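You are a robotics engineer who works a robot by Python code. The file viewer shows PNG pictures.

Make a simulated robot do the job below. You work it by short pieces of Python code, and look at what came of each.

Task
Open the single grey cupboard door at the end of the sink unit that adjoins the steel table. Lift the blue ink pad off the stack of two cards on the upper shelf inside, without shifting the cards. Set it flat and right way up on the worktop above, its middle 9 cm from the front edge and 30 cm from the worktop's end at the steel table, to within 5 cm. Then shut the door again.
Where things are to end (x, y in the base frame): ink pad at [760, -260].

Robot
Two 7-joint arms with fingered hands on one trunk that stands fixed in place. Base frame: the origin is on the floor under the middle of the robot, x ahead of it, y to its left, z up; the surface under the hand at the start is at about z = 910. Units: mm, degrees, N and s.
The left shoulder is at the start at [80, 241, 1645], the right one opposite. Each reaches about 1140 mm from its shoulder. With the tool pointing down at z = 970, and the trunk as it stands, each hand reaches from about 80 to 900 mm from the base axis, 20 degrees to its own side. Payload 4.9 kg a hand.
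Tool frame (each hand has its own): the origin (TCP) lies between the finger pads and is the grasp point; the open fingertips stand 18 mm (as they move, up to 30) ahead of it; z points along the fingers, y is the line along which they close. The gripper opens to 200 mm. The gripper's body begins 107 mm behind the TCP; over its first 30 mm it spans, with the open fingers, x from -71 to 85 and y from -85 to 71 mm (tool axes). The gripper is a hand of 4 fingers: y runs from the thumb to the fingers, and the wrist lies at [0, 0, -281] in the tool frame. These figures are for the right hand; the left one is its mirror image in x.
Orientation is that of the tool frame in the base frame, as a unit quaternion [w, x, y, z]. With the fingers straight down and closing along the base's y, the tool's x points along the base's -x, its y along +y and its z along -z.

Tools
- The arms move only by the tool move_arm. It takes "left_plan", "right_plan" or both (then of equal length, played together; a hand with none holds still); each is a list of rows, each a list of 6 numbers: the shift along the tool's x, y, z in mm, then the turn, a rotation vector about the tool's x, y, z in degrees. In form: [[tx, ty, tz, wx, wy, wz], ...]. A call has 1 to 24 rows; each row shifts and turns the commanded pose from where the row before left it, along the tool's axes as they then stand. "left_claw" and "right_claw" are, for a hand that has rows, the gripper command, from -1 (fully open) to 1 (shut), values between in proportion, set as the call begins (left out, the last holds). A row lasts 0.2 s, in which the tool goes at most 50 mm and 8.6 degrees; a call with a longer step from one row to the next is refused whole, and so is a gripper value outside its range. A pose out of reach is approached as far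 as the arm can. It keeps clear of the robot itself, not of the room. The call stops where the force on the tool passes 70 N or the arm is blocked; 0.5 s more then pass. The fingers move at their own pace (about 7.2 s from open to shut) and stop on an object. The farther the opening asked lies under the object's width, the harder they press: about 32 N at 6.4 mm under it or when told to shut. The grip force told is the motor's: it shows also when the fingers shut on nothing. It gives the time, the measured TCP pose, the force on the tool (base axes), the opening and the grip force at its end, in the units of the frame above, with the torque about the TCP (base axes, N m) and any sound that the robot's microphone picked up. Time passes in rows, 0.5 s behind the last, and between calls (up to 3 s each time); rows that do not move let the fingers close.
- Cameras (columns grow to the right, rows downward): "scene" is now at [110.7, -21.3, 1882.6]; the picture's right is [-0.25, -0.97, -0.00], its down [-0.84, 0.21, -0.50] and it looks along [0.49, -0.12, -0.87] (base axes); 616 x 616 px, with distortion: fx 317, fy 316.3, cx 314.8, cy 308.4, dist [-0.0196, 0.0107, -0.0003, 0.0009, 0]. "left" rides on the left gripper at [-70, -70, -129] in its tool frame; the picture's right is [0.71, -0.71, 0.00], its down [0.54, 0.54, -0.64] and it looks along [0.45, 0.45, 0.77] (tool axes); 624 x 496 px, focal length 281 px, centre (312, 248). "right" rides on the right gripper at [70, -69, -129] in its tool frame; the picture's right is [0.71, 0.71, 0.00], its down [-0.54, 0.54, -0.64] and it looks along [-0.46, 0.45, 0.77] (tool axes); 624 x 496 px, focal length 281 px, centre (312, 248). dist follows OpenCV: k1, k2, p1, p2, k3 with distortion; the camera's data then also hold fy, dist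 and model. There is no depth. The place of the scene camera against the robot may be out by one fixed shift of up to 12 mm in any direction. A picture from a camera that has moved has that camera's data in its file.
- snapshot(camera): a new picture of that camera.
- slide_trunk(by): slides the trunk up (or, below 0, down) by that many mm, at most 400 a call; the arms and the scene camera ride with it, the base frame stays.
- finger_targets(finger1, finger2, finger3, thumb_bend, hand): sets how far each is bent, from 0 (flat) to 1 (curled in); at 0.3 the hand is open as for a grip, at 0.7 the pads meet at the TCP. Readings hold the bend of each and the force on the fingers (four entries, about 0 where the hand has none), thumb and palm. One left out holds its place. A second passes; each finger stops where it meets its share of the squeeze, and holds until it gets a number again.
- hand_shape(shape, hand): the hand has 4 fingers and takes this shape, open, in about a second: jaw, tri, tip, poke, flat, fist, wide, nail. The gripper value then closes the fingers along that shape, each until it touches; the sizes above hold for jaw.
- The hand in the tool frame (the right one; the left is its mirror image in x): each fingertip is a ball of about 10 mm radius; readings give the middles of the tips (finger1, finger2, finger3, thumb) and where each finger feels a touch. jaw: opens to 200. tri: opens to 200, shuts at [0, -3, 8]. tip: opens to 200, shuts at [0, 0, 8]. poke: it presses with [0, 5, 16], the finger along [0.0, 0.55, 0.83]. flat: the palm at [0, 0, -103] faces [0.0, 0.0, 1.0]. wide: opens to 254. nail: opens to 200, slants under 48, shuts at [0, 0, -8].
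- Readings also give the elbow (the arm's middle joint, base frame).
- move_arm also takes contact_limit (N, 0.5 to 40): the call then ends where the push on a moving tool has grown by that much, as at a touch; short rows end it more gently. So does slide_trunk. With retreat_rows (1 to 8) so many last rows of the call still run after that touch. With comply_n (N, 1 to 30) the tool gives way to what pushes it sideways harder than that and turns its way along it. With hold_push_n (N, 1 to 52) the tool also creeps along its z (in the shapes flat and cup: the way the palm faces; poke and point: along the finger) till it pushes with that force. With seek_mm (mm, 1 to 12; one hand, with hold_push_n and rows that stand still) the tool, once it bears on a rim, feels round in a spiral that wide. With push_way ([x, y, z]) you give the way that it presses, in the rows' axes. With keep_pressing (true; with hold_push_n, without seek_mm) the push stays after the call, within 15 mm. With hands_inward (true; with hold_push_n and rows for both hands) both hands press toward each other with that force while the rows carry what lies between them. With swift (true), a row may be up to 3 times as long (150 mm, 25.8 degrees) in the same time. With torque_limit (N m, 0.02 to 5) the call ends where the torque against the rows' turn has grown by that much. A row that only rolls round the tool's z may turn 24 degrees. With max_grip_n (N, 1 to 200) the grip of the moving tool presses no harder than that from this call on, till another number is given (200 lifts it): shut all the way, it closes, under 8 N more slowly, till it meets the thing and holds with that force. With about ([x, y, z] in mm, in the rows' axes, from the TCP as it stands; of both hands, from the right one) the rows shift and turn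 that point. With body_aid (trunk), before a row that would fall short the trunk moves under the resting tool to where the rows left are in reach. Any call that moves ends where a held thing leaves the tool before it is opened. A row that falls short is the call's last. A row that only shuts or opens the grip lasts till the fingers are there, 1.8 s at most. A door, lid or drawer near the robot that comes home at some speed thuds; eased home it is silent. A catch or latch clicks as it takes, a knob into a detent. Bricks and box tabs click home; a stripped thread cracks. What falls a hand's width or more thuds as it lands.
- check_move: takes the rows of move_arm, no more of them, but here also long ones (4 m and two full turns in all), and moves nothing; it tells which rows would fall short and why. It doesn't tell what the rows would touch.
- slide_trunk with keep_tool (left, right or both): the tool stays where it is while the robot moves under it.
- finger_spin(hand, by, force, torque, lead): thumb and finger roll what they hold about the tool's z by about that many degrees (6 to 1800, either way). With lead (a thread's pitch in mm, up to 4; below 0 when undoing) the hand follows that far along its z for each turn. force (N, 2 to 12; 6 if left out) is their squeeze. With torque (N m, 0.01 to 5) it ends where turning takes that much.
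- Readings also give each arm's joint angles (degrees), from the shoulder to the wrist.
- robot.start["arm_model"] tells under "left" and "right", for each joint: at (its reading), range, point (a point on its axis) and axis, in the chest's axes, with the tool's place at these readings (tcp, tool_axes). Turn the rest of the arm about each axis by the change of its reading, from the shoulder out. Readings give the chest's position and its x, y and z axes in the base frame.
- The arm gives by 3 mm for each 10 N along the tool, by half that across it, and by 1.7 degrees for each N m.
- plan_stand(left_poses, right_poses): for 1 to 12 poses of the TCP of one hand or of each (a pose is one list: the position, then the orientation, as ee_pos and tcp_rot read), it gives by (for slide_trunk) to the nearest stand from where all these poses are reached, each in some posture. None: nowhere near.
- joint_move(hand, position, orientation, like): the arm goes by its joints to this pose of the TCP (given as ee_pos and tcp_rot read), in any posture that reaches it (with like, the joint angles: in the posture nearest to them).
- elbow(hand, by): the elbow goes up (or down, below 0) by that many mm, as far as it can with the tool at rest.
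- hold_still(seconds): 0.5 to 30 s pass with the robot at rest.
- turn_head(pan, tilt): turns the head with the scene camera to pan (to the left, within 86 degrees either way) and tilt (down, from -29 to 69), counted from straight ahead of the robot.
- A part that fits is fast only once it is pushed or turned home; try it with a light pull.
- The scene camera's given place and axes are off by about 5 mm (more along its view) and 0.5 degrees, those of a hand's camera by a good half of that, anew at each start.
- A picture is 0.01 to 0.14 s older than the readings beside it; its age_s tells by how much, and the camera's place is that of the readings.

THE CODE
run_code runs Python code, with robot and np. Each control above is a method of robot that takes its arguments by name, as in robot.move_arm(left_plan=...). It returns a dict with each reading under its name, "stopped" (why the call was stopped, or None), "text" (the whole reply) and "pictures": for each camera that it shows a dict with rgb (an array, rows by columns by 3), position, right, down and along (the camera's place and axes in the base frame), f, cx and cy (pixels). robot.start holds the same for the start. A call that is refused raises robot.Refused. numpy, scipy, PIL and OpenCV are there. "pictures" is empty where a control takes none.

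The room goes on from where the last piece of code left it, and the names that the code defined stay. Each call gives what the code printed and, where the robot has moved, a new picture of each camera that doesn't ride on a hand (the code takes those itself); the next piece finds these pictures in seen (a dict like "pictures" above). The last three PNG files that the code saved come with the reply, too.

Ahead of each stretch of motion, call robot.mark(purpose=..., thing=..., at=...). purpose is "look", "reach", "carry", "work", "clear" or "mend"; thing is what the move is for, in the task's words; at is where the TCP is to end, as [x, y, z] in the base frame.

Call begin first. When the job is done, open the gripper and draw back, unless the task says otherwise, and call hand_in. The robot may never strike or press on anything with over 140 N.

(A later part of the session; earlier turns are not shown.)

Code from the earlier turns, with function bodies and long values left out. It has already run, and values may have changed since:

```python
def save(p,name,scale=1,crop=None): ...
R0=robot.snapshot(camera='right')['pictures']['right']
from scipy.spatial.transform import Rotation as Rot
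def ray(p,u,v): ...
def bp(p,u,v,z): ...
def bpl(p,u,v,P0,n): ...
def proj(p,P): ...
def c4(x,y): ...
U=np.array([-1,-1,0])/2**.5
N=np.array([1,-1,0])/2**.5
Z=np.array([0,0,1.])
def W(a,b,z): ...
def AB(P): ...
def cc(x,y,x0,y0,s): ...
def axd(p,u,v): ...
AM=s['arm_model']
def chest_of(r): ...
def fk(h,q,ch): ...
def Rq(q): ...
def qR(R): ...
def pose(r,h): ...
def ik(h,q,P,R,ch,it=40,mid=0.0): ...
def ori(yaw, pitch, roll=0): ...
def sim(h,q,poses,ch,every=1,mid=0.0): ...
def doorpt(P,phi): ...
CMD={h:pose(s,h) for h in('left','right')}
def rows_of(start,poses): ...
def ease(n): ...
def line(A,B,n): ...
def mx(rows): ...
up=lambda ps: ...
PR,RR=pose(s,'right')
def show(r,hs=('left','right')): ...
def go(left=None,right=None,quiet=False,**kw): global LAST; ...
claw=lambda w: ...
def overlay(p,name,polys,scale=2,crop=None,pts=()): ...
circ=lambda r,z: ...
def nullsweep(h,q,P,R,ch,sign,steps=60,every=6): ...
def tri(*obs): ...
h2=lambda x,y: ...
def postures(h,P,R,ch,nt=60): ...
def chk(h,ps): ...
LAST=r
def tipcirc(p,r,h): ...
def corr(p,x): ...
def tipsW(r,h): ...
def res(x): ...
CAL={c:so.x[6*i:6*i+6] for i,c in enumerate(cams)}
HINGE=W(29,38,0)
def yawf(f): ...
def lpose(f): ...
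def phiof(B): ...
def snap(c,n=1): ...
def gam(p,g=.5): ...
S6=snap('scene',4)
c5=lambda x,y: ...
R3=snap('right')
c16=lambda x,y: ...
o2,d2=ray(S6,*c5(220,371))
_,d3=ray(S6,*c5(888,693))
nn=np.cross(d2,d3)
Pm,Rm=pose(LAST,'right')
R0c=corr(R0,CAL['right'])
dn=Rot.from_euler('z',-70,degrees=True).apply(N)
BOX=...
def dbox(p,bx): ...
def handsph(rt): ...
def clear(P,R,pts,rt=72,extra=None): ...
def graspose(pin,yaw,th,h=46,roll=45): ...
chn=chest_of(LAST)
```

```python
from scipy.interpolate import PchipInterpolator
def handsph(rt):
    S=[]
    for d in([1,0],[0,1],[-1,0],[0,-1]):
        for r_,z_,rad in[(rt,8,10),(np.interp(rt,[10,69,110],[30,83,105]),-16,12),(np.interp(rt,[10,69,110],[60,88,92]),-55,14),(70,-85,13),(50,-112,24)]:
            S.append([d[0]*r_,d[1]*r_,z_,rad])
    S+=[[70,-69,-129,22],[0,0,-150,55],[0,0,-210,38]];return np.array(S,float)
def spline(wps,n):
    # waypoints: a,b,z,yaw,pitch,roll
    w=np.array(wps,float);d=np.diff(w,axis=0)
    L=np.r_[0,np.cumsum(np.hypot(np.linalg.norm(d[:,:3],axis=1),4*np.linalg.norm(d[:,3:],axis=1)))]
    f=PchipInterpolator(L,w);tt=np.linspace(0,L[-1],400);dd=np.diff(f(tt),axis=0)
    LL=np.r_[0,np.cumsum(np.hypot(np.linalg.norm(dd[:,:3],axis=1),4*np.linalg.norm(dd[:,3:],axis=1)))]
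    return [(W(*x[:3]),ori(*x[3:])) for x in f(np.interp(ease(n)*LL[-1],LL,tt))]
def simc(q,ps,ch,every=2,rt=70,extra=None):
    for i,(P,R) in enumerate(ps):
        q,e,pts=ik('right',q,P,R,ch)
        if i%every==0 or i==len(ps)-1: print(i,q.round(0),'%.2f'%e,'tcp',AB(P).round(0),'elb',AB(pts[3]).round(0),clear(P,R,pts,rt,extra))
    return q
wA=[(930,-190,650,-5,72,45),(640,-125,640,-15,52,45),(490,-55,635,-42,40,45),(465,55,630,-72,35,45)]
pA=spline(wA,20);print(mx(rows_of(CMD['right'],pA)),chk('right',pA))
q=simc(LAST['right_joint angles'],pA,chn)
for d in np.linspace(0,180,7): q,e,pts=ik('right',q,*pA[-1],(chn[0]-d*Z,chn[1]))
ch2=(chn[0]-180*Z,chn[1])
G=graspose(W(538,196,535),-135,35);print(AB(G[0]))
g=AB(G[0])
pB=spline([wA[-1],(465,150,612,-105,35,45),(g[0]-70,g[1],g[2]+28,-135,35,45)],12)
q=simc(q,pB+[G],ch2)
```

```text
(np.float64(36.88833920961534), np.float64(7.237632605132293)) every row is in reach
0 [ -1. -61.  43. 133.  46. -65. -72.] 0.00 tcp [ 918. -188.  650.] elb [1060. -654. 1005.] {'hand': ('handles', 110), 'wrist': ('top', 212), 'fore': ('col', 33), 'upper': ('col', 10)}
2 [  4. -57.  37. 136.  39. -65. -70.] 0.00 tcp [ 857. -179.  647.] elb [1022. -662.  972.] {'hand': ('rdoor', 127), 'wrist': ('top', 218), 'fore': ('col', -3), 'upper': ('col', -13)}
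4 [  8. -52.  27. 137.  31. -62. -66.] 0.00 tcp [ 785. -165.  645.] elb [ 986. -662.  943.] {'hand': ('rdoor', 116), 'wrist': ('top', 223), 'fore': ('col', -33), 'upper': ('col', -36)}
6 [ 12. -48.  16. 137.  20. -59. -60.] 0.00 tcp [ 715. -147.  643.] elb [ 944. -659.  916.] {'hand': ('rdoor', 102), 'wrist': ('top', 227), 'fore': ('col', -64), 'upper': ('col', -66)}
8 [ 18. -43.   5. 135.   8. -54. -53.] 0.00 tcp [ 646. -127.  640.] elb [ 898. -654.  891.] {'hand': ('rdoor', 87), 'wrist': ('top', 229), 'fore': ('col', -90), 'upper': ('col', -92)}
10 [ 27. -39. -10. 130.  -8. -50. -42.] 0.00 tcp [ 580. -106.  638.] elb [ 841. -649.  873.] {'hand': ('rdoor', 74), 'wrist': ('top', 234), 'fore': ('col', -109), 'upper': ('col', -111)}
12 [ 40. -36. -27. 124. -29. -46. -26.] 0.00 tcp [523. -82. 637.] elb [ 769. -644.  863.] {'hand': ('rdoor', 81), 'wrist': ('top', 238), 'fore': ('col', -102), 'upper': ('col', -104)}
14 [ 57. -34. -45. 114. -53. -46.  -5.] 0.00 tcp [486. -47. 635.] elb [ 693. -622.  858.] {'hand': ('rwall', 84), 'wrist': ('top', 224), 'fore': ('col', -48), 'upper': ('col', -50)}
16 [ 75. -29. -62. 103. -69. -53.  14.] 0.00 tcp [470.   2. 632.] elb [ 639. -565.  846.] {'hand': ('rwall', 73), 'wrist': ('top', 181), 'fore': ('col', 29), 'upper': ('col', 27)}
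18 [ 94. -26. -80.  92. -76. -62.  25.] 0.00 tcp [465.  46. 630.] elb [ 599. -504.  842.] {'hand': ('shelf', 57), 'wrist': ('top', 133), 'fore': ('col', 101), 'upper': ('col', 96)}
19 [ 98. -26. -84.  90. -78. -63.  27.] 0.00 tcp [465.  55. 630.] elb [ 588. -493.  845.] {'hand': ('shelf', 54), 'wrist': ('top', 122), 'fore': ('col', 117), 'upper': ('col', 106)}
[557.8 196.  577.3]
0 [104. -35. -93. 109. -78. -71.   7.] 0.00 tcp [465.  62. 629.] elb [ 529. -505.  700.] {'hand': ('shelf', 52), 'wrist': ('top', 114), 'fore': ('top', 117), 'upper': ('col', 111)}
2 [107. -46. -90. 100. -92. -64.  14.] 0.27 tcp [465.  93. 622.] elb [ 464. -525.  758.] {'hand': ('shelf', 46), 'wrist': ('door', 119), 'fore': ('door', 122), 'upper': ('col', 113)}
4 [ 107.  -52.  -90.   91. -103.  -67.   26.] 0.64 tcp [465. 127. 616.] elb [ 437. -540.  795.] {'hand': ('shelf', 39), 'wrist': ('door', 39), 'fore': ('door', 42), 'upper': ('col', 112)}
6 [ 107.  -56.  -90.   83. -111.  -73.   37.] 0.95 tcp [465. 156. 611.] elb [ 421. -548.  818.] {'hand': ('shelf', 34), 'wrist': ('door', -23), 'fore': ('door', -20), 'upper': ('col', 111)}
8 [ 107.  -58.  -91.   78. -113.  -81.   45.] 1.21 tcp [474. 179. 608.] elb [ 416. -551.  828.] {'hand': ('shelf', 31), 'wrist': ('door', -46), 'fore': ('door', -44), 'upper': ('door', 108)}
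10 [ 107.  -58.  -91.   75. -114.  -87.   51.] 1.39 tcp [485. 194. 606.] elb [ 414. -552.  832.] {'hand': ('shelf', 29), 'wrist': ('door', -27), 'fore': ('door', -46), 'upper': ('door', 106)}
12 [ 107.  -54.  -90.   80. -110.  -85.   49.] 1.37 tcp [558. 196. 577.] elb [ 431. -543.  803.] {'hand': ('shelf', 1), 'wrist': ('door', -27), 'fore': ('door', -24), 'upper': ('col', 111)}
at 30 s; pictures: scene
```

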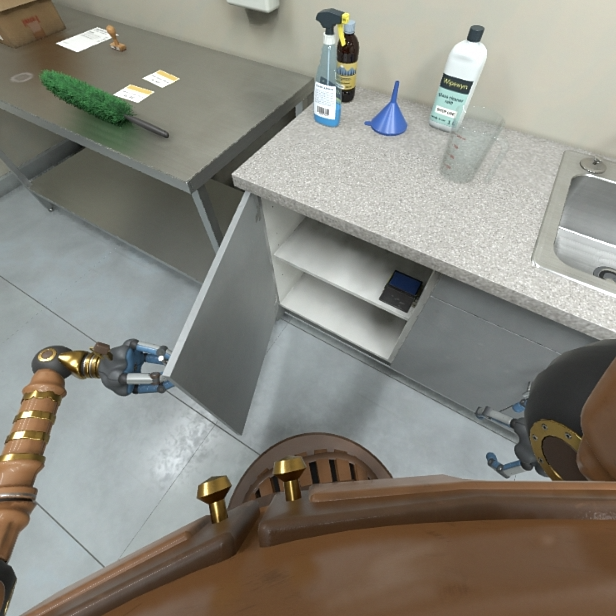

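```python
def ik(h,q,P,R,ch,it=40,mid=0.0):
    q=np.array(q,float);rg=np.array(AM[h]['range'])
    for k in range(it):
        p,r,pts,ax=fk(h,q,ch)
        e=np.r_[(P-p)/300,Rot.from_matrix(R@r.T).as_rotvec()]
        v=np.r_[pts[3][:2]-[-220,0],0];pen=245-np.linalg.norm(v)
        if np.linalg.norm(e)<1e-3 and k>2 and pen<2:break
        J=np.vstack([np.cross(ax,p-pts).T/300,ax.T])
        x=(q-rg.mean(1))/((rg[:,1]-rg[:,0])/2)
        Ji=J.T@np.linalg.inv(J@J.T+1e-4*np.eye(6));Nn=np.eye(7)-Ji@J
        dq=Ji@e+Nn@(-0.1*np.sign(x)*np.clip((abs(x)-.95)*10,0,2))
        if pen>0:
            gq=np.r_[(np.cross(ax[:3],pts[3]-pts[:3])@(v/np.linalg.norm(v))),np.zeros(4)];gn=Nn@gq
            dq+=gn*pen/(gn@gq+100)*.7
        dq*=min(1,0.2/max(1e-9,abs(dq).max()))
        q=np.clip(q+np.degrees(dq),rg[:,0],rg[:,1])
    return q,np.linalg.norm(e),pts
wA=[(930,-190,650,-5,72,45),(600,-115,640,-5,50,45),(470,-25,635,-12,40,45),(445,90,625,-35,35,45),(452,135,620,-66,35,45)]
pA=spline(wA,22);print(mx(rows_of(CMD['right'],pA)),chk('right',pA))
q=simc(LAST['right_joint angles'],pA,chn)
for d in np.linspace(0,180,7): q,e,pts=ik('right',q,*pA[-1],(chn[0]-d*Z,chn[1]))
pB=spline([wA[-1],(g[0]-70,g[1],g[2]+28,-135,35,45)],12)
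q=simc(q,pB+[G],ch2)
print(chk('right',pA[1::2]+[(p+180*Z,r) for p,r in [pA[-1]]+pB[1::2]+[G]]))
```

```text
(np.float64(39.15869638519091), np.float64(9.524920803822882)) every row is in reach
0 [ -2. -63.  42. 133.  46. -63. -70.] 0.00 tcp [ 917. -190.  650.] elb [1071. -650. 1015.] {'hand': ('handles', 112), 'wrist': ('top', 214), 'fore': ('col', 45), 'upper': ('col', 17)}
2 [  1. -59.  36. 136.  39. -62. -67.] 0.00 tcp [ 852. -185.  648.] elb [1042. -657.  988.] {'hand': ('rdoor', 133), 'wrist': ('top', 223), 'fore': ('col', 16), 'upper': ('col', 0)}
4 [  3. -55.  27. 138.  30. -60. -63.] 0.00 tcp [ 775. -171.  646.] elb [1013. -652.  956.] {'hand': ('rdoor', 122), 'wrist': ('top', 226), 'fore': ('col', -5), 'upper': ('col', -12)}
6 [  2. -50.  19. 137.  21. -57. -57.] 0.00 tcp [ 700. -150.  643.] elb [ 996. -629.  926.] {'hand': ('rdoor', 104), 'wrist': ('top', 222), 'fore': ('col', -5), 'upper': ('col', -9)}
8 [  1. -43.  13. 134.  13. -54. -51.] 0.00 tcp [ 626. -125.  641.] elb [ 968. -601.  892.] {'hand': ('rdoor', 81), 'wrist': ('top', 212), 'fore': ('col', -5), 'upper': ('col', -7)}
10 [  2. -36.   7. 129.   5. -50. -47.] 0.00 tcp [554. -94. 639.] elb [ 928. -572.  859.] {'hand': ('rdoor', 71), 'wrist': ('top', 199), 'fore': ('col', -5), 'upper': ('col', -7)}
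12 [  6. -27.  -0. 122.  -4. -47. -40.] 0.00 tcp [490. -52. 637.] elb [ 876. -541.  830.] {'hand': ('rwall', 80), 'wrist': ('top', 179), 'fore': ('col', 4), 'upper': ('col', 2)}
14 [ 11. -19.  -6. 114. -15. -44. -28.] 0.00 tcp [458.  12. 632.] elb [ 827. -503.  811.] {'hand': ('shelf', 75), 'wrist': ('top', 149), 'fore': ('col', 33), 'upper': ('col', 31)}
16 [ 17. -11. -14. 105. -32. -46.  -8.] 0.00 tcp [446.  73. 627.] elb [ 783. -458.  801.] {'hand': ('shelf', 50), 'wrist': ('top', 122), 'fore': ('col', 79), 'upper': ('col', 77)}
18 [ 18.  -2. -21.  95. -46. -60.  16.] 0.00 tcp [446. 114. 623.] elb [ 745. -395.  799.] {'hand': ('shelf', 46), 'wrist': ('top', 97), 'fore': ('top', 100), 'upper': ('col', 125)}
20 [ 15.   7. -23.  85. -50. -75.  32.] 0.00 tcp [450. 133. 620.] elb [ 709. -337.  808.] {'hand': ('shelf', 44), 'wrist': ('top', 75), 'fore': ('top', 78), 'upper': ('col', 125)}
21 [ 15.   9. -23.  83. -50. -78.  35.] 0.00 tcp [452. 135. 620.] elb [ 701. -327.  811.] {'hand': ('shelf', 43), 'wrist': ('top', 71), 'fore': ('top', 74), 'upper': ('col', 125)}
0 [ 14.  13. -23. 103. -48. -96.  18.] 0.00 tcp [453. 137. 620.] elb [ 683. -297.  641.] {'hand': ('shelf', 43), 'wrist': ('top', 68), 'fore': ('top', 71), 'upper': ('col', 125)}
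2 [  12.   19.  -22.   95.  -50. -104.   27.] 0.00 tcp [459. 147. 617.] elb [ 656. -265.  658.] {'hand': ('shelf', 40), 'wrist': ('top', 52), 'fore': ('top', 55), 'upper': ('col', 125)}
4 [   9.   26.  -18.   83.  -50. -111.   37.] 0.00 tcp [466. 159. 614.] elb [ 623. -229.  684.] {'hand': ('shelf', 37), 'wrist': ('rail', 39), 'fore': ('rail', 42), 'upper': ('col', 125)}
6 [   3.   33.   -7.   70.  -54. -115.   46.] 0.00 tcp [473. 172. 611.] elb [ 578. -207.  716.] {'hand': ('shelf', 35), 'wrist': ('rail', 28), 'fore': ('rail', 31), 'upper': ('col', 125)}
8 [  -4.   42.   11.   55.  -61. -115.   55.] 0.00 tcp [481. 184. 608.] elb [ 527. -186.  764.] {'hand': ('shelf', 32), 'wrist': ('rail', 31), 'fore': ('rail', 34), 'upper': ('col', 125)}
10 [  -2.   52.   20.   37.  -65. -115.   67.] 0.00 tcp [487. 194. 606.] elb [ 503. -144.  824.] {'hand': ('shelf', 29), 'wrist': ('rail', 34), 'fore': ('rail', 14), 'upper': ('top', 88)}
12 [  -0.   44.   22.   48.  -67. -114.   62.] 0.00 tcp [558. 196. 577.] elb [ 538. -160.  776.] {'hand': ('shelf', 1), 'wrist': ('rail', 62), 'fore': ('rail', 50), 'upper': ('top', 121)}
every row is in reach
at 30 s; pictures: scene
```

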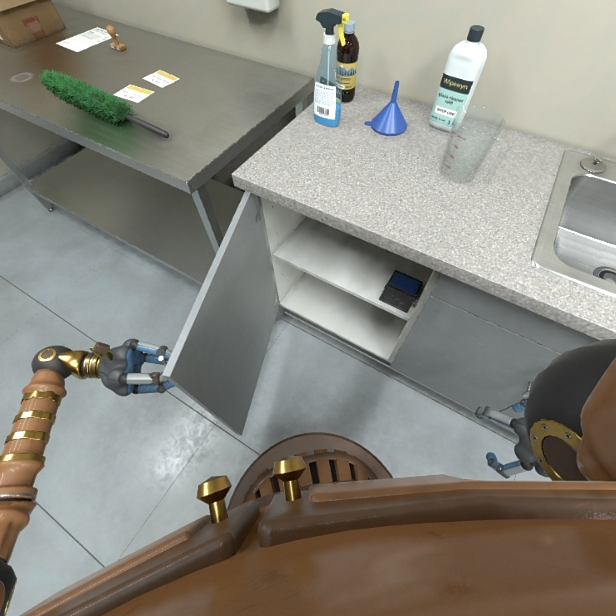

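```python
def spline(wps,n,k=6):
    w=np.array(wps,float)
    def seg(x):
        Rs=Rot.from_matrix([ori(*y[3:]) for y in x]);an=np.degrees((Rs[:-1].inv()*Rs[1:]).magnitude())
        return np.r_[0,np.cumsum(np.hypot(np.linalg.norm(np.diff(x[:,:3],axis=0),axis=1),k*an))]
    L=seg(w);f=PchipInterpolator(L,w);tt=np.linspace(0,L[-1],300);LL=seg(f(tt))
    return [(W(*x[:3]),ori(*x[3:])) for x in f(np.interp(ease(n)*LL[-1],LL,tt))]
wA=[(930,-190,650,-5,72,45),(600,-115,640,-5,50,45),(472,-25,635,-12,40,45),(450,85,627,-35,35,45),(470,140,620,-80,35,45)]
pA=spline(wA,24);t=chk('right',pA);print(mx(rows_of(CMD['right'],pA)),t)
q=simc(LAST['right_joint angles'],pA,chn,4,75)
if t.startswith('every'):
    robot.mark(purpose='reach',thing='blue ink pad',at=[float(x) for x in G[0]])
    r=go(right=pA,right_claw=claw(130))
    R4=snap('right',4);rR4=LAST;save(gam(R4,.7),'r4.png',2)
    S7=snap('scene',2);save(gam(S7,.7),'s7.png',5,(250,180,470,400))
```

```text
(np.float64(42.715800365470756), np.float64(7.505833196707362)) every row is in reach
0 [ -2. -63.  42. 133.  45. -63. -70.] 0.00 tcp [ 916. -190.  650.] elb [1071. -650. 1015.] {'hand': ('handles', 111), 'wrist': ('top', 214), 'fore': ('col', 44), 'upper': ('col', 17)}
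4 [  3. -54.  25. 138.  29. -59. -62.] 0.00 tcp [ 761. -168.  645.] elb [1011. -649.  951.] {'hand': ('rdoor', 116), 'wrist': ('top', 226), 'fore': ('col', -5), 'upper': ('col', -11)}
8 [  1. -41.  11. 132.  10. -52. -50.] 0.00 tcp [ 600. -115.  640.] elb [ 956. -591.  880.] {'hand': ('rdoor', 71), 'wrist': ('top', 208), 'fore': ('col', -5), 'upper': ('col', -7)}
12 [  8. -23.  -3. 118.  -9. -45. -35.] 0.00 tcp [471. -21. 635.] elb [ 851. -523.  820.] {'hand': ('rwall', 78), 'wrist': ('top', 164), 'fore': ('col', 17), 'upper': ('col', 15)}
16 [ 19.  -9. -17. 103. -39. -50.   1.] 0.00 tcp [450.  86. 627.] elb [ 772. -442.  799.] {'hand': ('shelf', 47), 'wrist': ('top', 115), 'fore': ('col', 96), 'upper': ('col', 94)}
20 [ 16.   7. -24.  85. -50. -77.  33.] 0.00 tcp [458. 133. 622.] elb [ 708. -334.  809.] {'hand': ('shelf', 42), 'wrist': ('top', 72), 'fore': ('top', 75), 'upper': ('col', 125)}
23 [ 12.  15. -23.  75. -49. -90.  45.] 0.00 tcp [470. 140. 620.] elb [ 673. -289.  826.] {'hand': ('shelf', 40), 'wrist': ('top', 52), 'fore': ('top', 55), 'upper': ('col', 125)}
t 36.1 stopped None chest [2.5, 2.0, 1244.7]
right P [ 670.3 -415.3  622.3] AB [473.1 136.9 622.3] dP [-4.4  0.   2.3] dR [-0.  -0.1  0.1] F [-0.1, 0.0, -0.7] T [-0.01, 0.01, -0.01] w 128.8 g 0.1
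   q [14.5, 13.4, -25.3, 78.6, -49.4, -90.4, 44.5] elbAB [ 683.6 -292.   820.4] bend [0.44, 0.44, 0.44, 0.44] ff [0.0, 0.0, 0.0, 0.0, 0.1, 0.1] tips [[75.4, 0.2, 7.5], [0.7, 75.7, 8.3], [-75.2, 0.1, 8.4], [-0.8, -75.4, 8.1]]
{'left_touch': [None, None, None, [-4.8, -19.1, -18.1]], "right joints allow a turn about the tool's z of": [130.0, -220.0]}
at 36 s; pictures: scene, r4.png, s7.png
```

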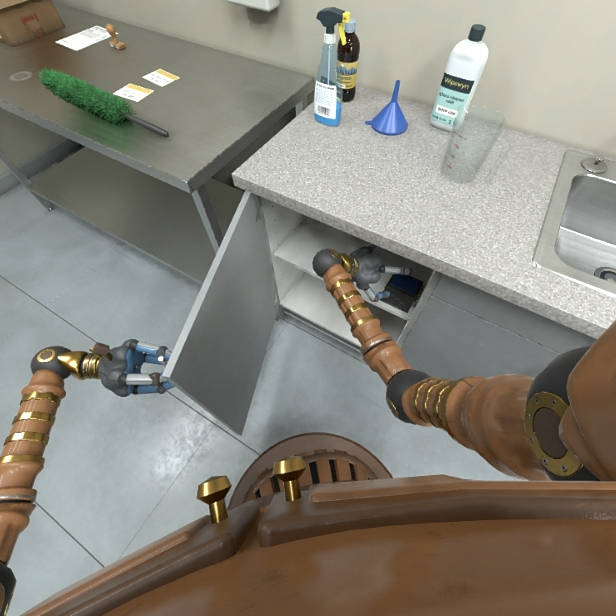

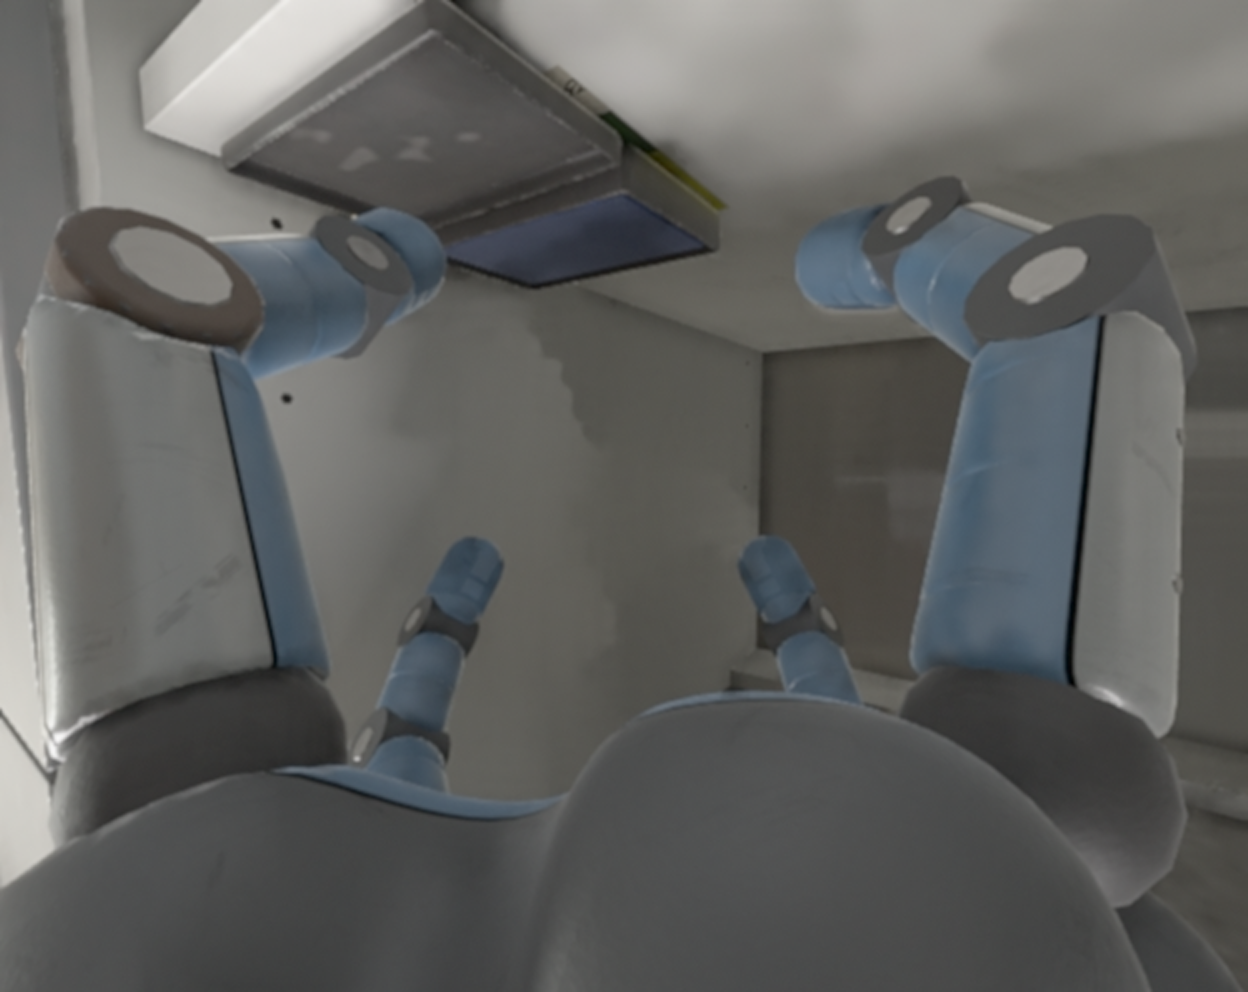

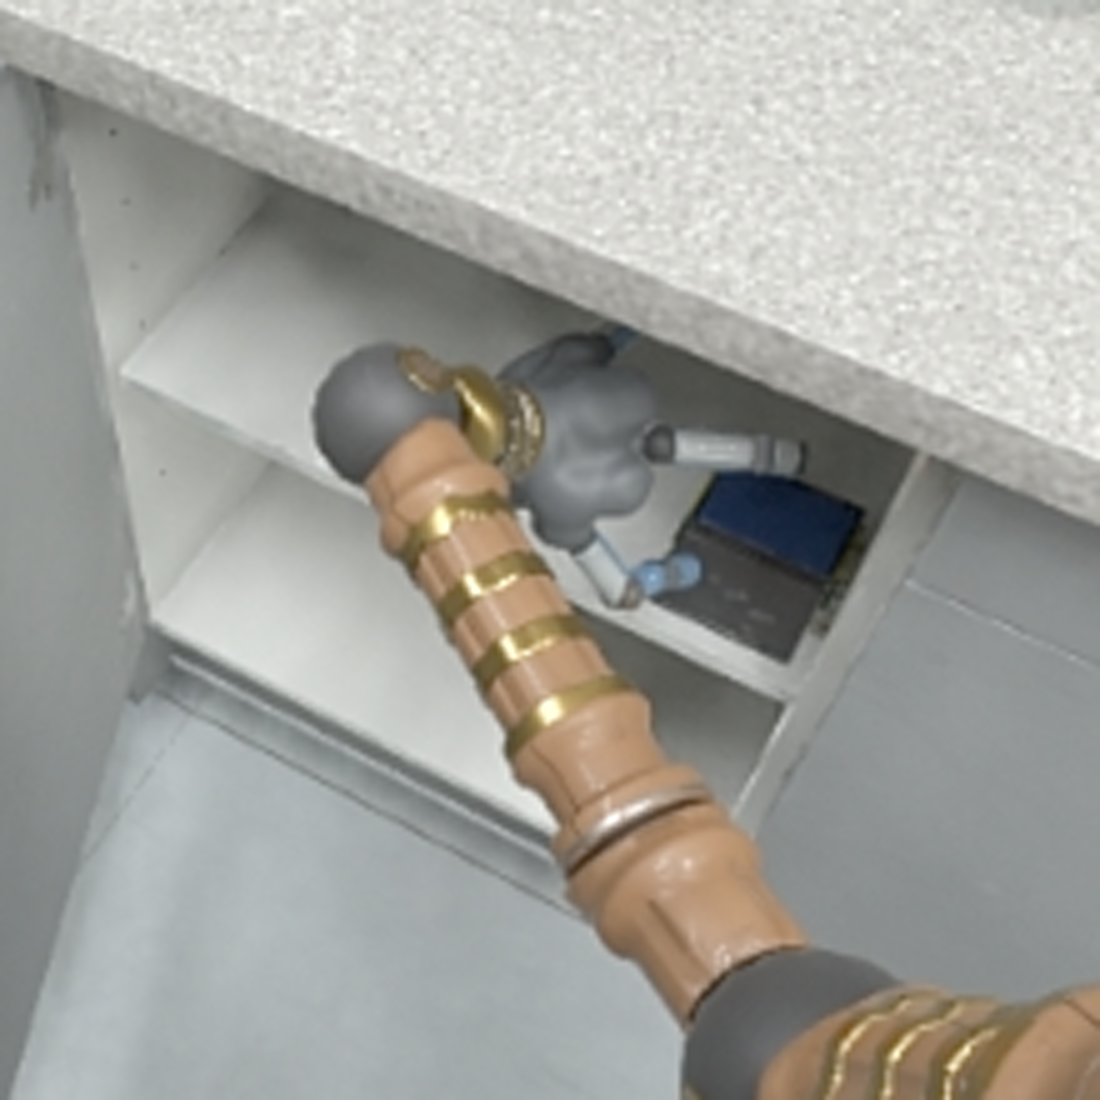

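```python
save(gam(R4,.6),'r4a.png',8,(200,0,375,155));save(gam(R4,.6),'r4b.png',7,(55,0,235,135))
```

```text
at 36 s; pictures: r4a.png, r4b.png
```

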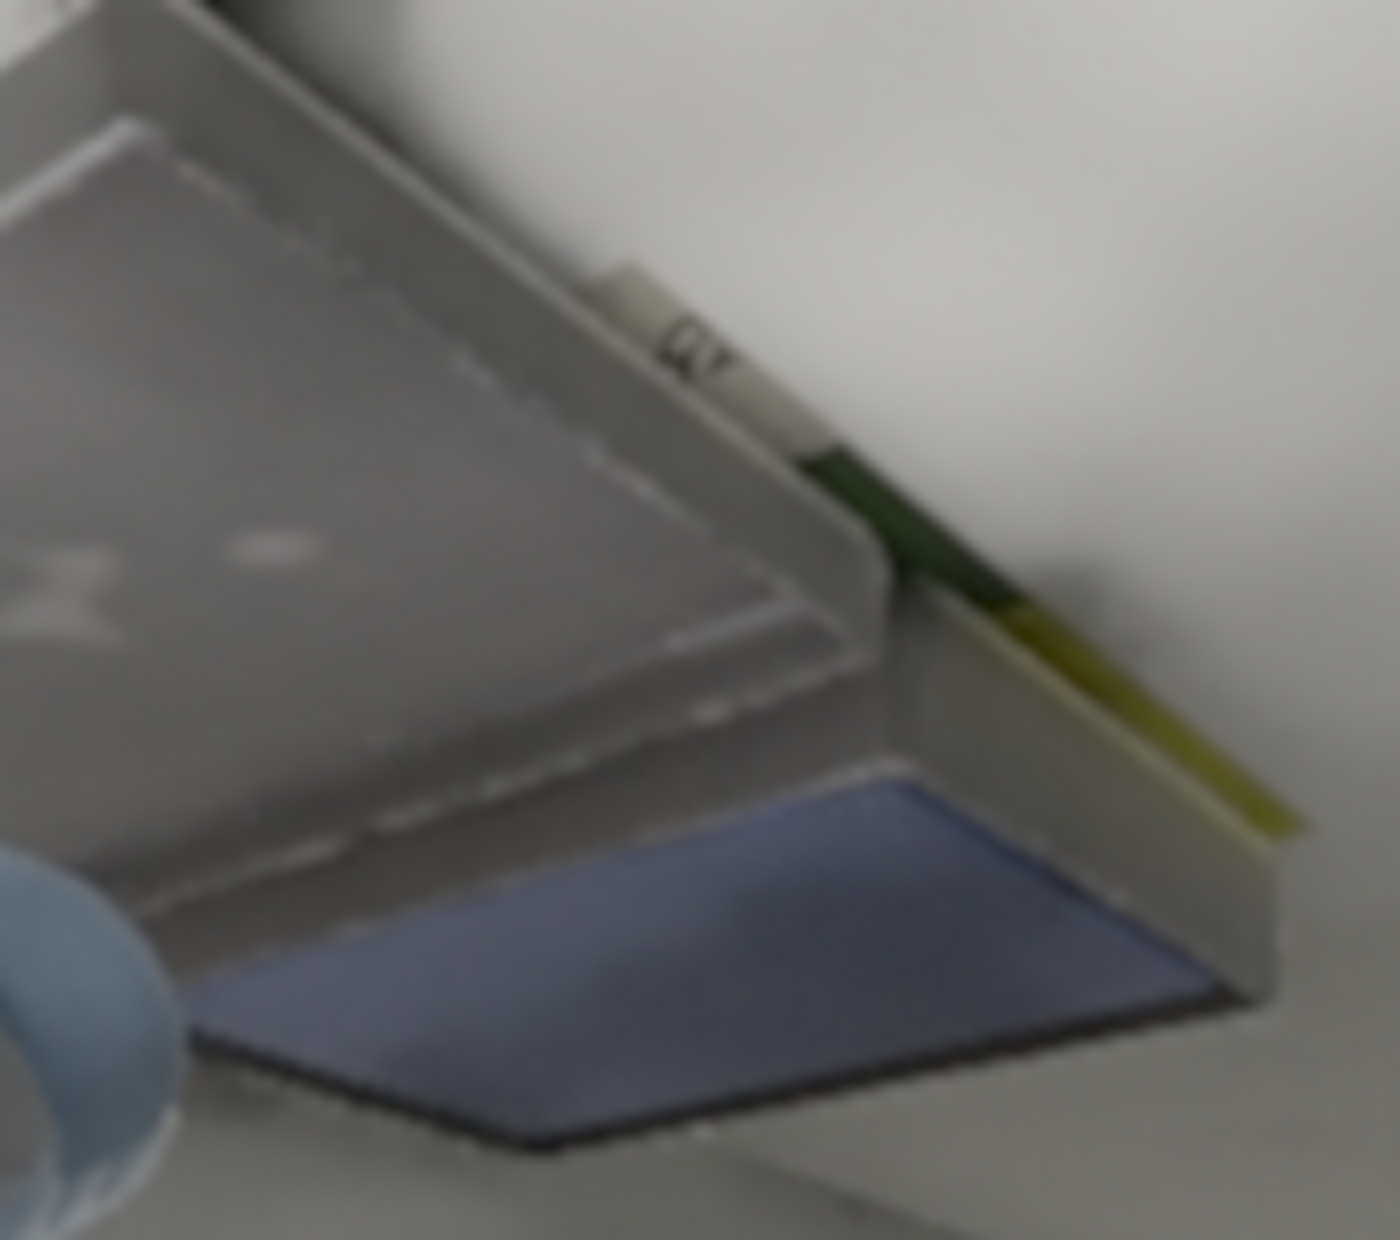

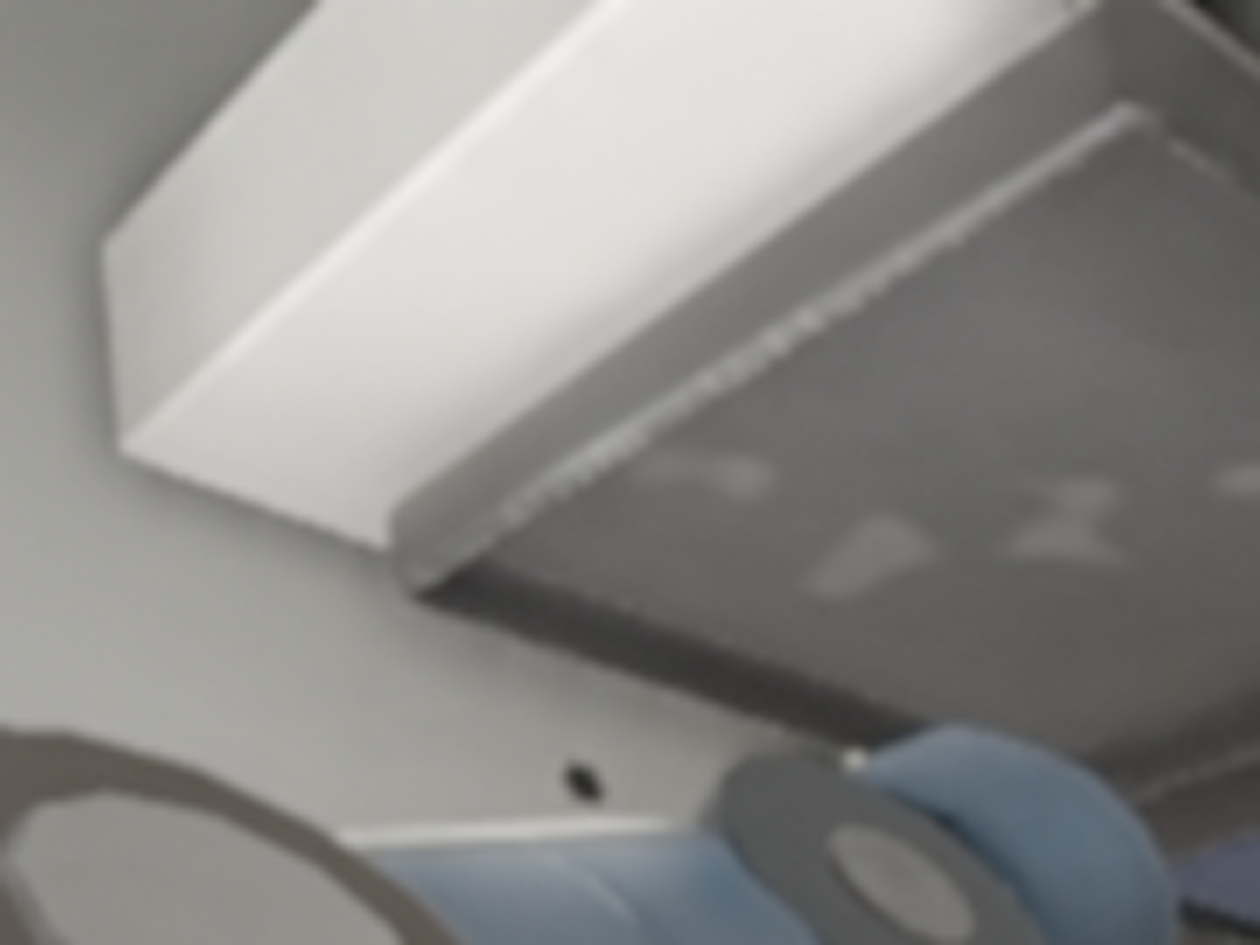

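```python
ca=lambda x,y:cc(x,y,200,0,8);cb=lambda x,y:cc(x,y,55,0,7)
T={}
for nm,u,v in[('back left top',ca(1275,1000),c16(408,155)),('back right top',ca(535,1156),c16(840,352)),('blue fl',ca(892,780),c16(300,382)),('blue bl',ca(1225,985),c16(412,188)),('blue br',ca(535,1135),c16(812,368)),('lid fl top',ca(128,120),c16(146,618)),('lid fr top',cb(405,595),c16(606,836)),('card fl',ca(630,258),c16(215,455)),('card bl',ca(1312,826),c16(365,205)),('shelf fr',cb(122,450),c16(622,962))]:
    x,e=tri((R4,u),(S6,v));T[nm]=x;print(nm,AB(x),e)
a0=AB(T['back left top'])[0]
for a0 in (485,):
  for nm,u in[('back left top',ca(1275,1000)),('back left bot',ca(1280,850)),('base fl top',ca(892,760)),('base fl bot',ca(900,560)),('lid bl top',ca(875,660)),('lid bl bot',ca(885,545)),('lid fl top',ca(128,120)),('lid fl bot',ca(128,-35))]:
    print(nm,AB(bpl(R4,*u,W(a0,0,0),U)))
zs=AB(T['shelf fr'])[2]
print('shelf back corner',AB(bp(R4,*h2(762,353),zs)),AB(bp(R4,*h2(585,288),zs)))
```

```text
back left top [484.4 226.7 537.5] [0.2, 0.2]
back right top [590.6 226.9 536.3] [0.7, 0.7]
blue fl [487.5 157.5 537.3] [2.4, 2.4]
blue bl [488.1 220.3 536.4] [0.9, 0.9]
blue br [586.3 221.5 535. ] [1.5, 1.5]
lid fl top [484.6  85.3 530.8] [1.2, 1.2]
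lid fr top [593.5  87.4 528.6] [1.8, 1.8]
card fl [481.4 130.  522.2] [6.6, 6.6]
card bl [479.  221.2 522.6] [0.9, 0.9]
shelf fr [608.5  69.8 517.2] [3.8, 3.8]
back left top [485.  227.5 537. ]
back left bot [485.  228.2 521.8]
base fl top [485.  157.4 538. ]
base fl bot [485.  158.5 522.6]
lid bl top [485.  155.1 531.4]
lid bl bot [485.  156.5 522.4]
lid fl top [485.   86.8 530.9]
lid fl bot [485.   87.1 523.2]
shelf back corner [612.8 611.5 517.2] [612.2 298.4 517.2]
at 36 s; pictures: none, as the robot has not moved
```

```python
def handsph(rt):
    S=[];rts=[rt]*4 if np.isscalar(rt) else rt
    for d,rt in zip(([1,0],[0,1],[-1,0],[0,-1]),rts):
        for r_,z_,rad in[(rt,np.interp(rt,[110,138],[8,-9]),10),(np.interp(rt,[10,69,110,138],[30,83,105,128]),-17,12),(np.interp(rt,[10,69,110,138],[60,88,92,105]),-55,14),(70,-85,13),(50,-112,24)]:
            S.append([d[0]*r_,d[1]*r_,z_,rad])
    S+=[[70,-69,-129,22],[0,0,-150,55],[0,0,-210,38]];return np.array(S,float)
TH=32
def pinpose(a,b,z,yaw,th=TH,h=80.6,tz=6.):
    return W(a,b,z)-ori(yaw,th,0)@np.array([h,0,tz]),ori(yaw,th,45)
def wp(a,b,z,yaw,th=TH): return tuple(AB(pinpose(a,b,z,yaw,th)[0]))+(yaw,th,45)
G=pinpose(538,156.5,532.5,-135);print(AB(G[0]))
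wB=[wA[-1],wp(478,145,556,-112,33),wp(532,157,550,-135)];print(np.array(wB))
pB=spline(wB,12);print(mx(rows_of(CMD['right'],pB)))
chn=chest_of(LAST);RT=[120,15,15,120]
for dz in(150,180):
    q=LAST['right_joint angles']
    for d in np.linspace(0,dz,7): q,e,pts=ik('right',q,*pA[-1],(chn[0]-d*Z,chn[1]))
    q=simc(q,pB+[G],(chn[0]-dz*Z,chn[1]),2,RT)
for P,R in pB: print(AB(P+R@[120,0,3]),AB(P+R@[0,-120,3]))
print(chk('right',[(p+180*Z,r) for p,r in [pA[-1]]+pB+[G]]))
print(chk('left',[(CMD['left'][0]+d*Z,CMD['left'][1]) for d in(60,120,180)]))
```

```text
[575.6 156.5 604. ]
[[ 470.   140.   620.   -80.    35.    45. ]
 [ 513.8  160.2  626.9 -112.    33.    45. ]
 [ 569.6  157.   621.5 -135.    32.    45. ]]
(np.float64(14.089898967108383), np.float64(5.634810251646219))
0 [  15.   18.  -25.   93.  -50. -104.   31.] 0.00 tcp [472. 142. 621.] elb [ 666. -269.  681.] {'hand': ('shelf', 19), 'wrist': ('top', 49), 'fore': ('top', 52), 'upper': ('col', 126)}
2 [  13.   22.  -23.   87.  -50. -110.   37.] 0.00 tcp [482. 151. 624.] elb [ 646. -243.  697.] {'hand': ('shelf', 21), 'wrist': ('top', 39), 'fore': ('top', 42), 'upper': ('col', 126)}
4 [  11.   27.  -18.   79.  -51. -115.   43.] 0.00 tcp [498. 158. 626.] elb [ 623. -220.  715.] {'hand': ('shelf', 23), 'wrist': ('rail', 23), 'fore': ('rail', 26), 'upper': ('col', 126)}
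6 [  -1.   30.    2.   72.  -60. -115.   46.] 0.00 tcp [517. 160. 627.] elb [ 581. -225.  732.] {'hand': ('shelf', 23), 'wrist': ('rail', 21), 'fore': ('rail', 24), 'upper': ('col', 126)}
8 [  -7.   35.   19.   65.  -69. -115.   50.] 0.00 tcp [541. 160. 625.] elb [ 549. -220.  752.] {'hand': ('shelf', 21), 'wrist': ('rail', 25), 'fore': ('rail', 28), 'upper': ('col', 126)}
10 [  -9.   39.   30.   61.  -75. -115.   54.] 0.00 tcp [565. 158. 622.] elb [ 531. -210.  770.] {'hand': ('shelf', 18), 'wrist': ('rail', 29), 'fore': ('rail', 32), 'upper': ('col', 126)}
12 [  -9.   39.   34.   59.  -77. -113.   57.] 0.00 tcp [576. 157. 604.] elb [ 530. -210.  771.] {'hand': ('shelf', 0), 'wrist': ('rail', 48), 'fore': ('rail', 46), 'upper': ('col', 126)}
0 [  15.   19.  -25.   96.  -50. -106.   27.] 0.00 tcp [472. 142. 621.] elb [ 662. -262.  655.] {'hand': ('shelf', 19), 'wrist': ('top', 49), 'fore': ('top', 52), 'upper': ('col', 126)}
2 [  13.   23.  -22.   90.  -51. -112.   33.] 0.00 tcp [482. 151. 624.] elb [ 642. -238.  670.] {'hand': ('shelf', 21), 'wrist': ('top', 39), 'fore': ('top', 42), 'upper': ('col', 126)}
4 [   6.   27.  -11.   82.  -56. -115.   38.] 0.00 tcp [498. 158. 626.] elb [ 609. -228.  687.] {'hand': ('shelf', 23), 'wrist': ('rail', 23), 'fore': ('rail', 26), 'upper': ('col', 126)}
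6 [  -5.   31.    9.   75.  -65. -115.   41.] 0.00 tcp [517. 160. 627.] elb [ 568. -232.  705.] {'hand': ('shelf', 23), 'wrist': ('rail', 21), 'fore': ('rail', 24), 'upper': ('col', 126)}
8 [ -10.   36.   24.   69.  -74. -115.   46.] 0.00 tcp [541. 160. 625.] elb [ 537. -226.  727.] {'hand': ('shelf', 21), 'wrist': ('rail', 25), 'fore': ('rail', 28), 'upper': ('col', 126)}
10 [ -11.   40.   34.   65.  -80. -115.   50.] 0.00 tcp [565. 158. 622.] elb [ 520. -216.  745.] {'hand': ('shelf', 18), 'wrist': ('rail', 29), 'fore': ('rail', 32), 'upper': ('col', 126)}
12 [ -12.   40.   38.   63.  -81. -113.   52.] 0.00 tcp [576. 157. 604.] elb [ 518. -217.  746.] {'hand': ('shelf', 0), 'wrist': ('rail', 48), 'fore': ('rail', 51), 'upper': ('col', 126)}
[376.1 156.  549.5] [511.8  54.2 549.5]
[381.  166.2 550.7] [509.8  55.7 550.7]
[390.3 180.7 552.2] [507.6  58.1 552.2]
[401.5 193.9 553.3] [506.3  60.4 553.3]
[414.6 205.6 553.9] [505.9  62.5 553.9]
[429.2 215.5 554.1] [506.1  64.2 554.1]
[445.2 223.3 554. ] [507.1  65.3 554. ]
[463.2 229.8 553.3] [509.7  66.6 553.3]
[483.1 235.3 552. ] [514.1  68.4 552. ]
[504.6 239.3 550.2] [520.1  70.3 550.2]
[519.6 241.2 548.8] [524.7  71.6 548.8]
[527.2 241.9 548. ] [527.2  72.1 548. ]
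every row is in reach
every row is in reach
at 36 s; pictures: scene
```

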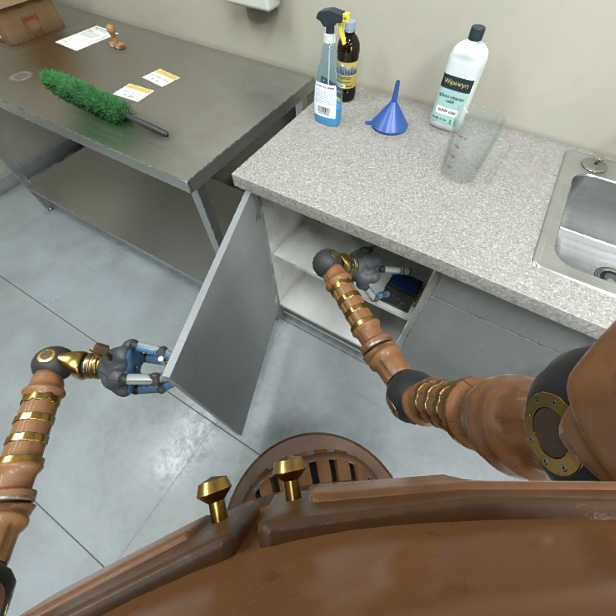

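```python
for pt in[(757,650),(731,671),(731,688)]: print('rail',AB(bpl(R4,*h2(*pt),W(611,0,0),U)))
robot.mark(purpose='reach',thing='blue ink pad',at=[float(x) for x in G[0]])
r=robot.slide_trunk(by=-160,keep_tool='both');LAST=r;show(r)
if not r['stopped']:
    r=robot.finger_targets(finger1=0.25,finger2=0.67,finger3=0.67,thumb_bend=0.25,hand='right');LAST=r;show(r,['right'])
R5=snap('right',2);save(gam(R5,.7),'r5.png',2)
S8=snap('scene',2);save(gam(S8,.7),'s8.png',4,(220,90,490,380))
```

```text
rail [611.  610.5 853.7]
rail [611.  537.6 853.9]
rail [611.  538.3 872.6]
t 39.2 stopped None chest [1.9, 1.5, 1085.8]
left P [432.4 224.9 744.7] AB [ 188.6 -484.   744.7] dP [ 1.   4.5 -0.3] dR [-0.3 -0.2 -0.2] F [-5.9, 2.2, 0.0] T [-0.01, -0.12, 0.06] w 0.0 g 30.0
   q [-82.9, -40.9, 84.7, 109.3, 122.6, -95.8, 55.0] elbAB [ 215.6 -944.5  744.2] bend [0.7, 0.69, 0.7, 0.7] ff [0.0, 0.0, 0.0, 0.0, 6.1, 0.0] tips [[-6.7, -0.7, 9.7], [2.2, 10.5, 8.5], [8.8, -1.0, 6.7], [-0.1, -11.4, 8.2]]
right P [ 670.2 -415.7  622.4] AB [473.4 137.1 622.4] dP [-4.5 -0.4  2.4] dR [-0.1 -0.1  0.1] F [-0.1, -0.4, 0.3] T [0.01, -0.01, -0.01] w 128.8 g 0.1
   q [16.1, 15.9, -26.1, 97.9, -50.1, -103.7, 27.7] elbAB [ 675.4 -274.   667.1] bend [0.44, 0.44, 0.44, 0.44] ff [0.0, 0.0, 0.1, 0.0, 0.0, 0.0] tips [[75.4, 0.2, 7.5], [0.7, 75.7, 8.3], [-75.2, 0.1, 8.4], [-0.8, -75.4, 8.1]]
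{'left_touch': [None, None, None, [-4.8, -19.5, -18.3]]}
t 40.4 stopped None chest [1.8, 1.5, 1085.7]
right P [ 670.2 -415.6  622. ] AB [473.3 137.  622. ] dP [-4.5 -0.3  2. ] dR [-0.2  0.   0.2] F [0.4, 1.0, 0.2] T [0.01, -0.02, 0.02] w 136.8 g 0.1
   q [16.1, 15.9, -26.1, 97.9, -50.1, -103.7, 27.7] elbAB [ 675.4 -274.   667.1] bend [0.32, 0.53, 0.53, 0.34] ff [0.1, 0.0, 0.1, 0.1, 0.0, 0.0] tips [[106.1, -0.5, 5.1], [-0.1, 49.2, 14.1], [-49.0, -0.1, 14.6], [-0.1, -108.7, 6.5]]
{'left_mean force': [-5.42, 3.17, 0.43], 'left_touch': [None, None, None, [-5.8, -18.5, -17.2]], 'right_mean force': [0.06, 0.01, 0.0]}
at 40 s; pictures: scene, r5.png, s8.png
```

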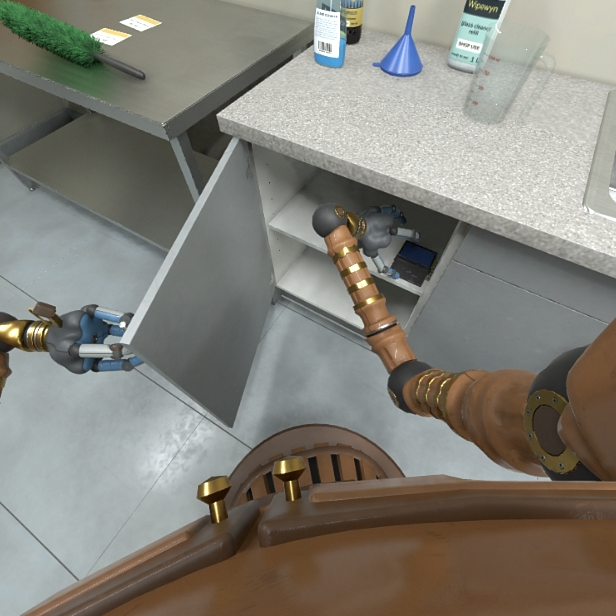

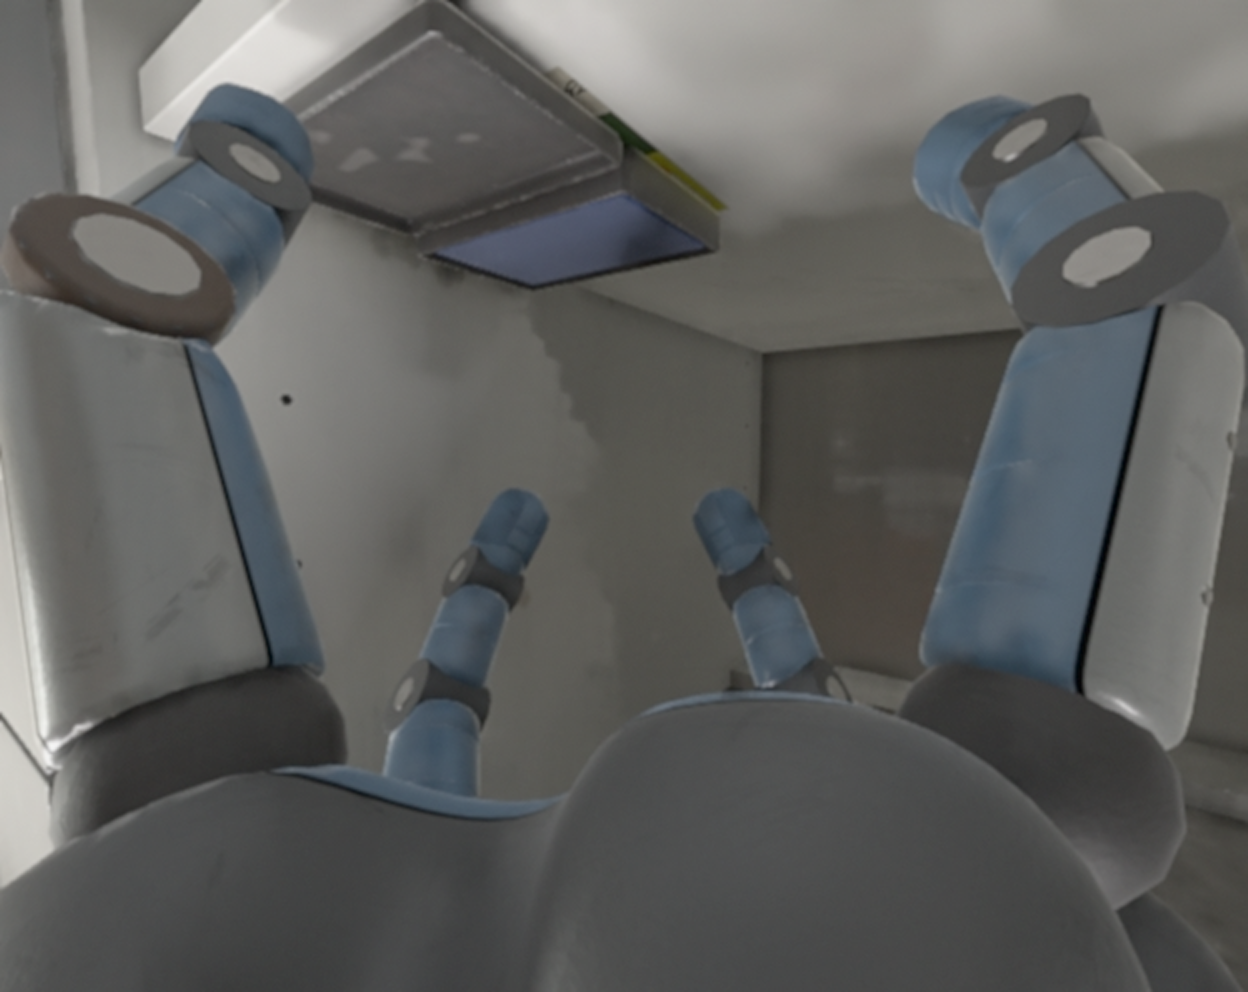

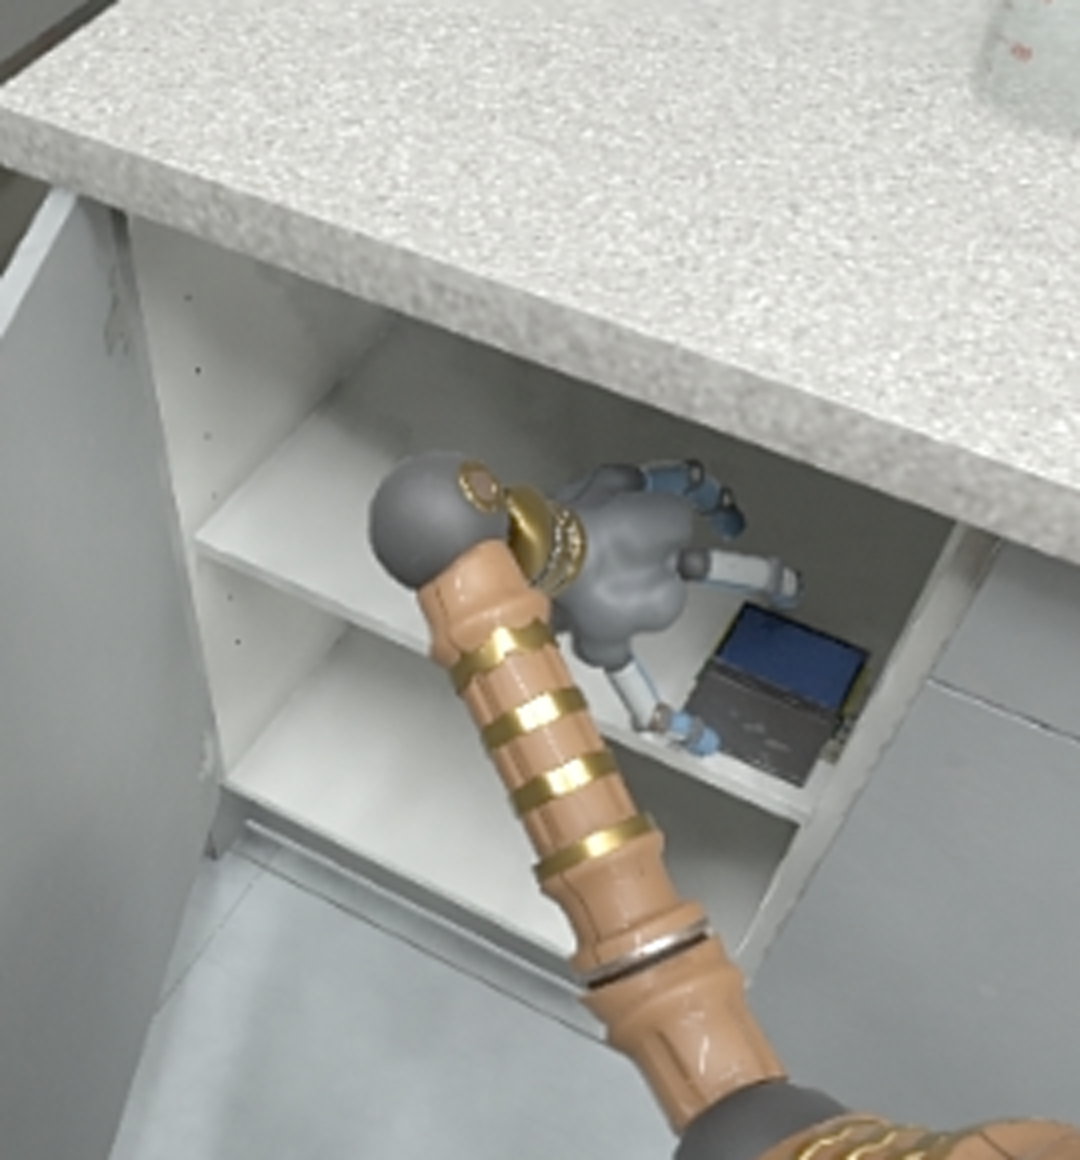

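```python
r=robot.snapshot(camera='right');print(r['text'][:1500]);save(gam(r['pictures']['right'],.7),'r5.png',2)
```

```text
taken
at 40 s; pictures: r5.png
```

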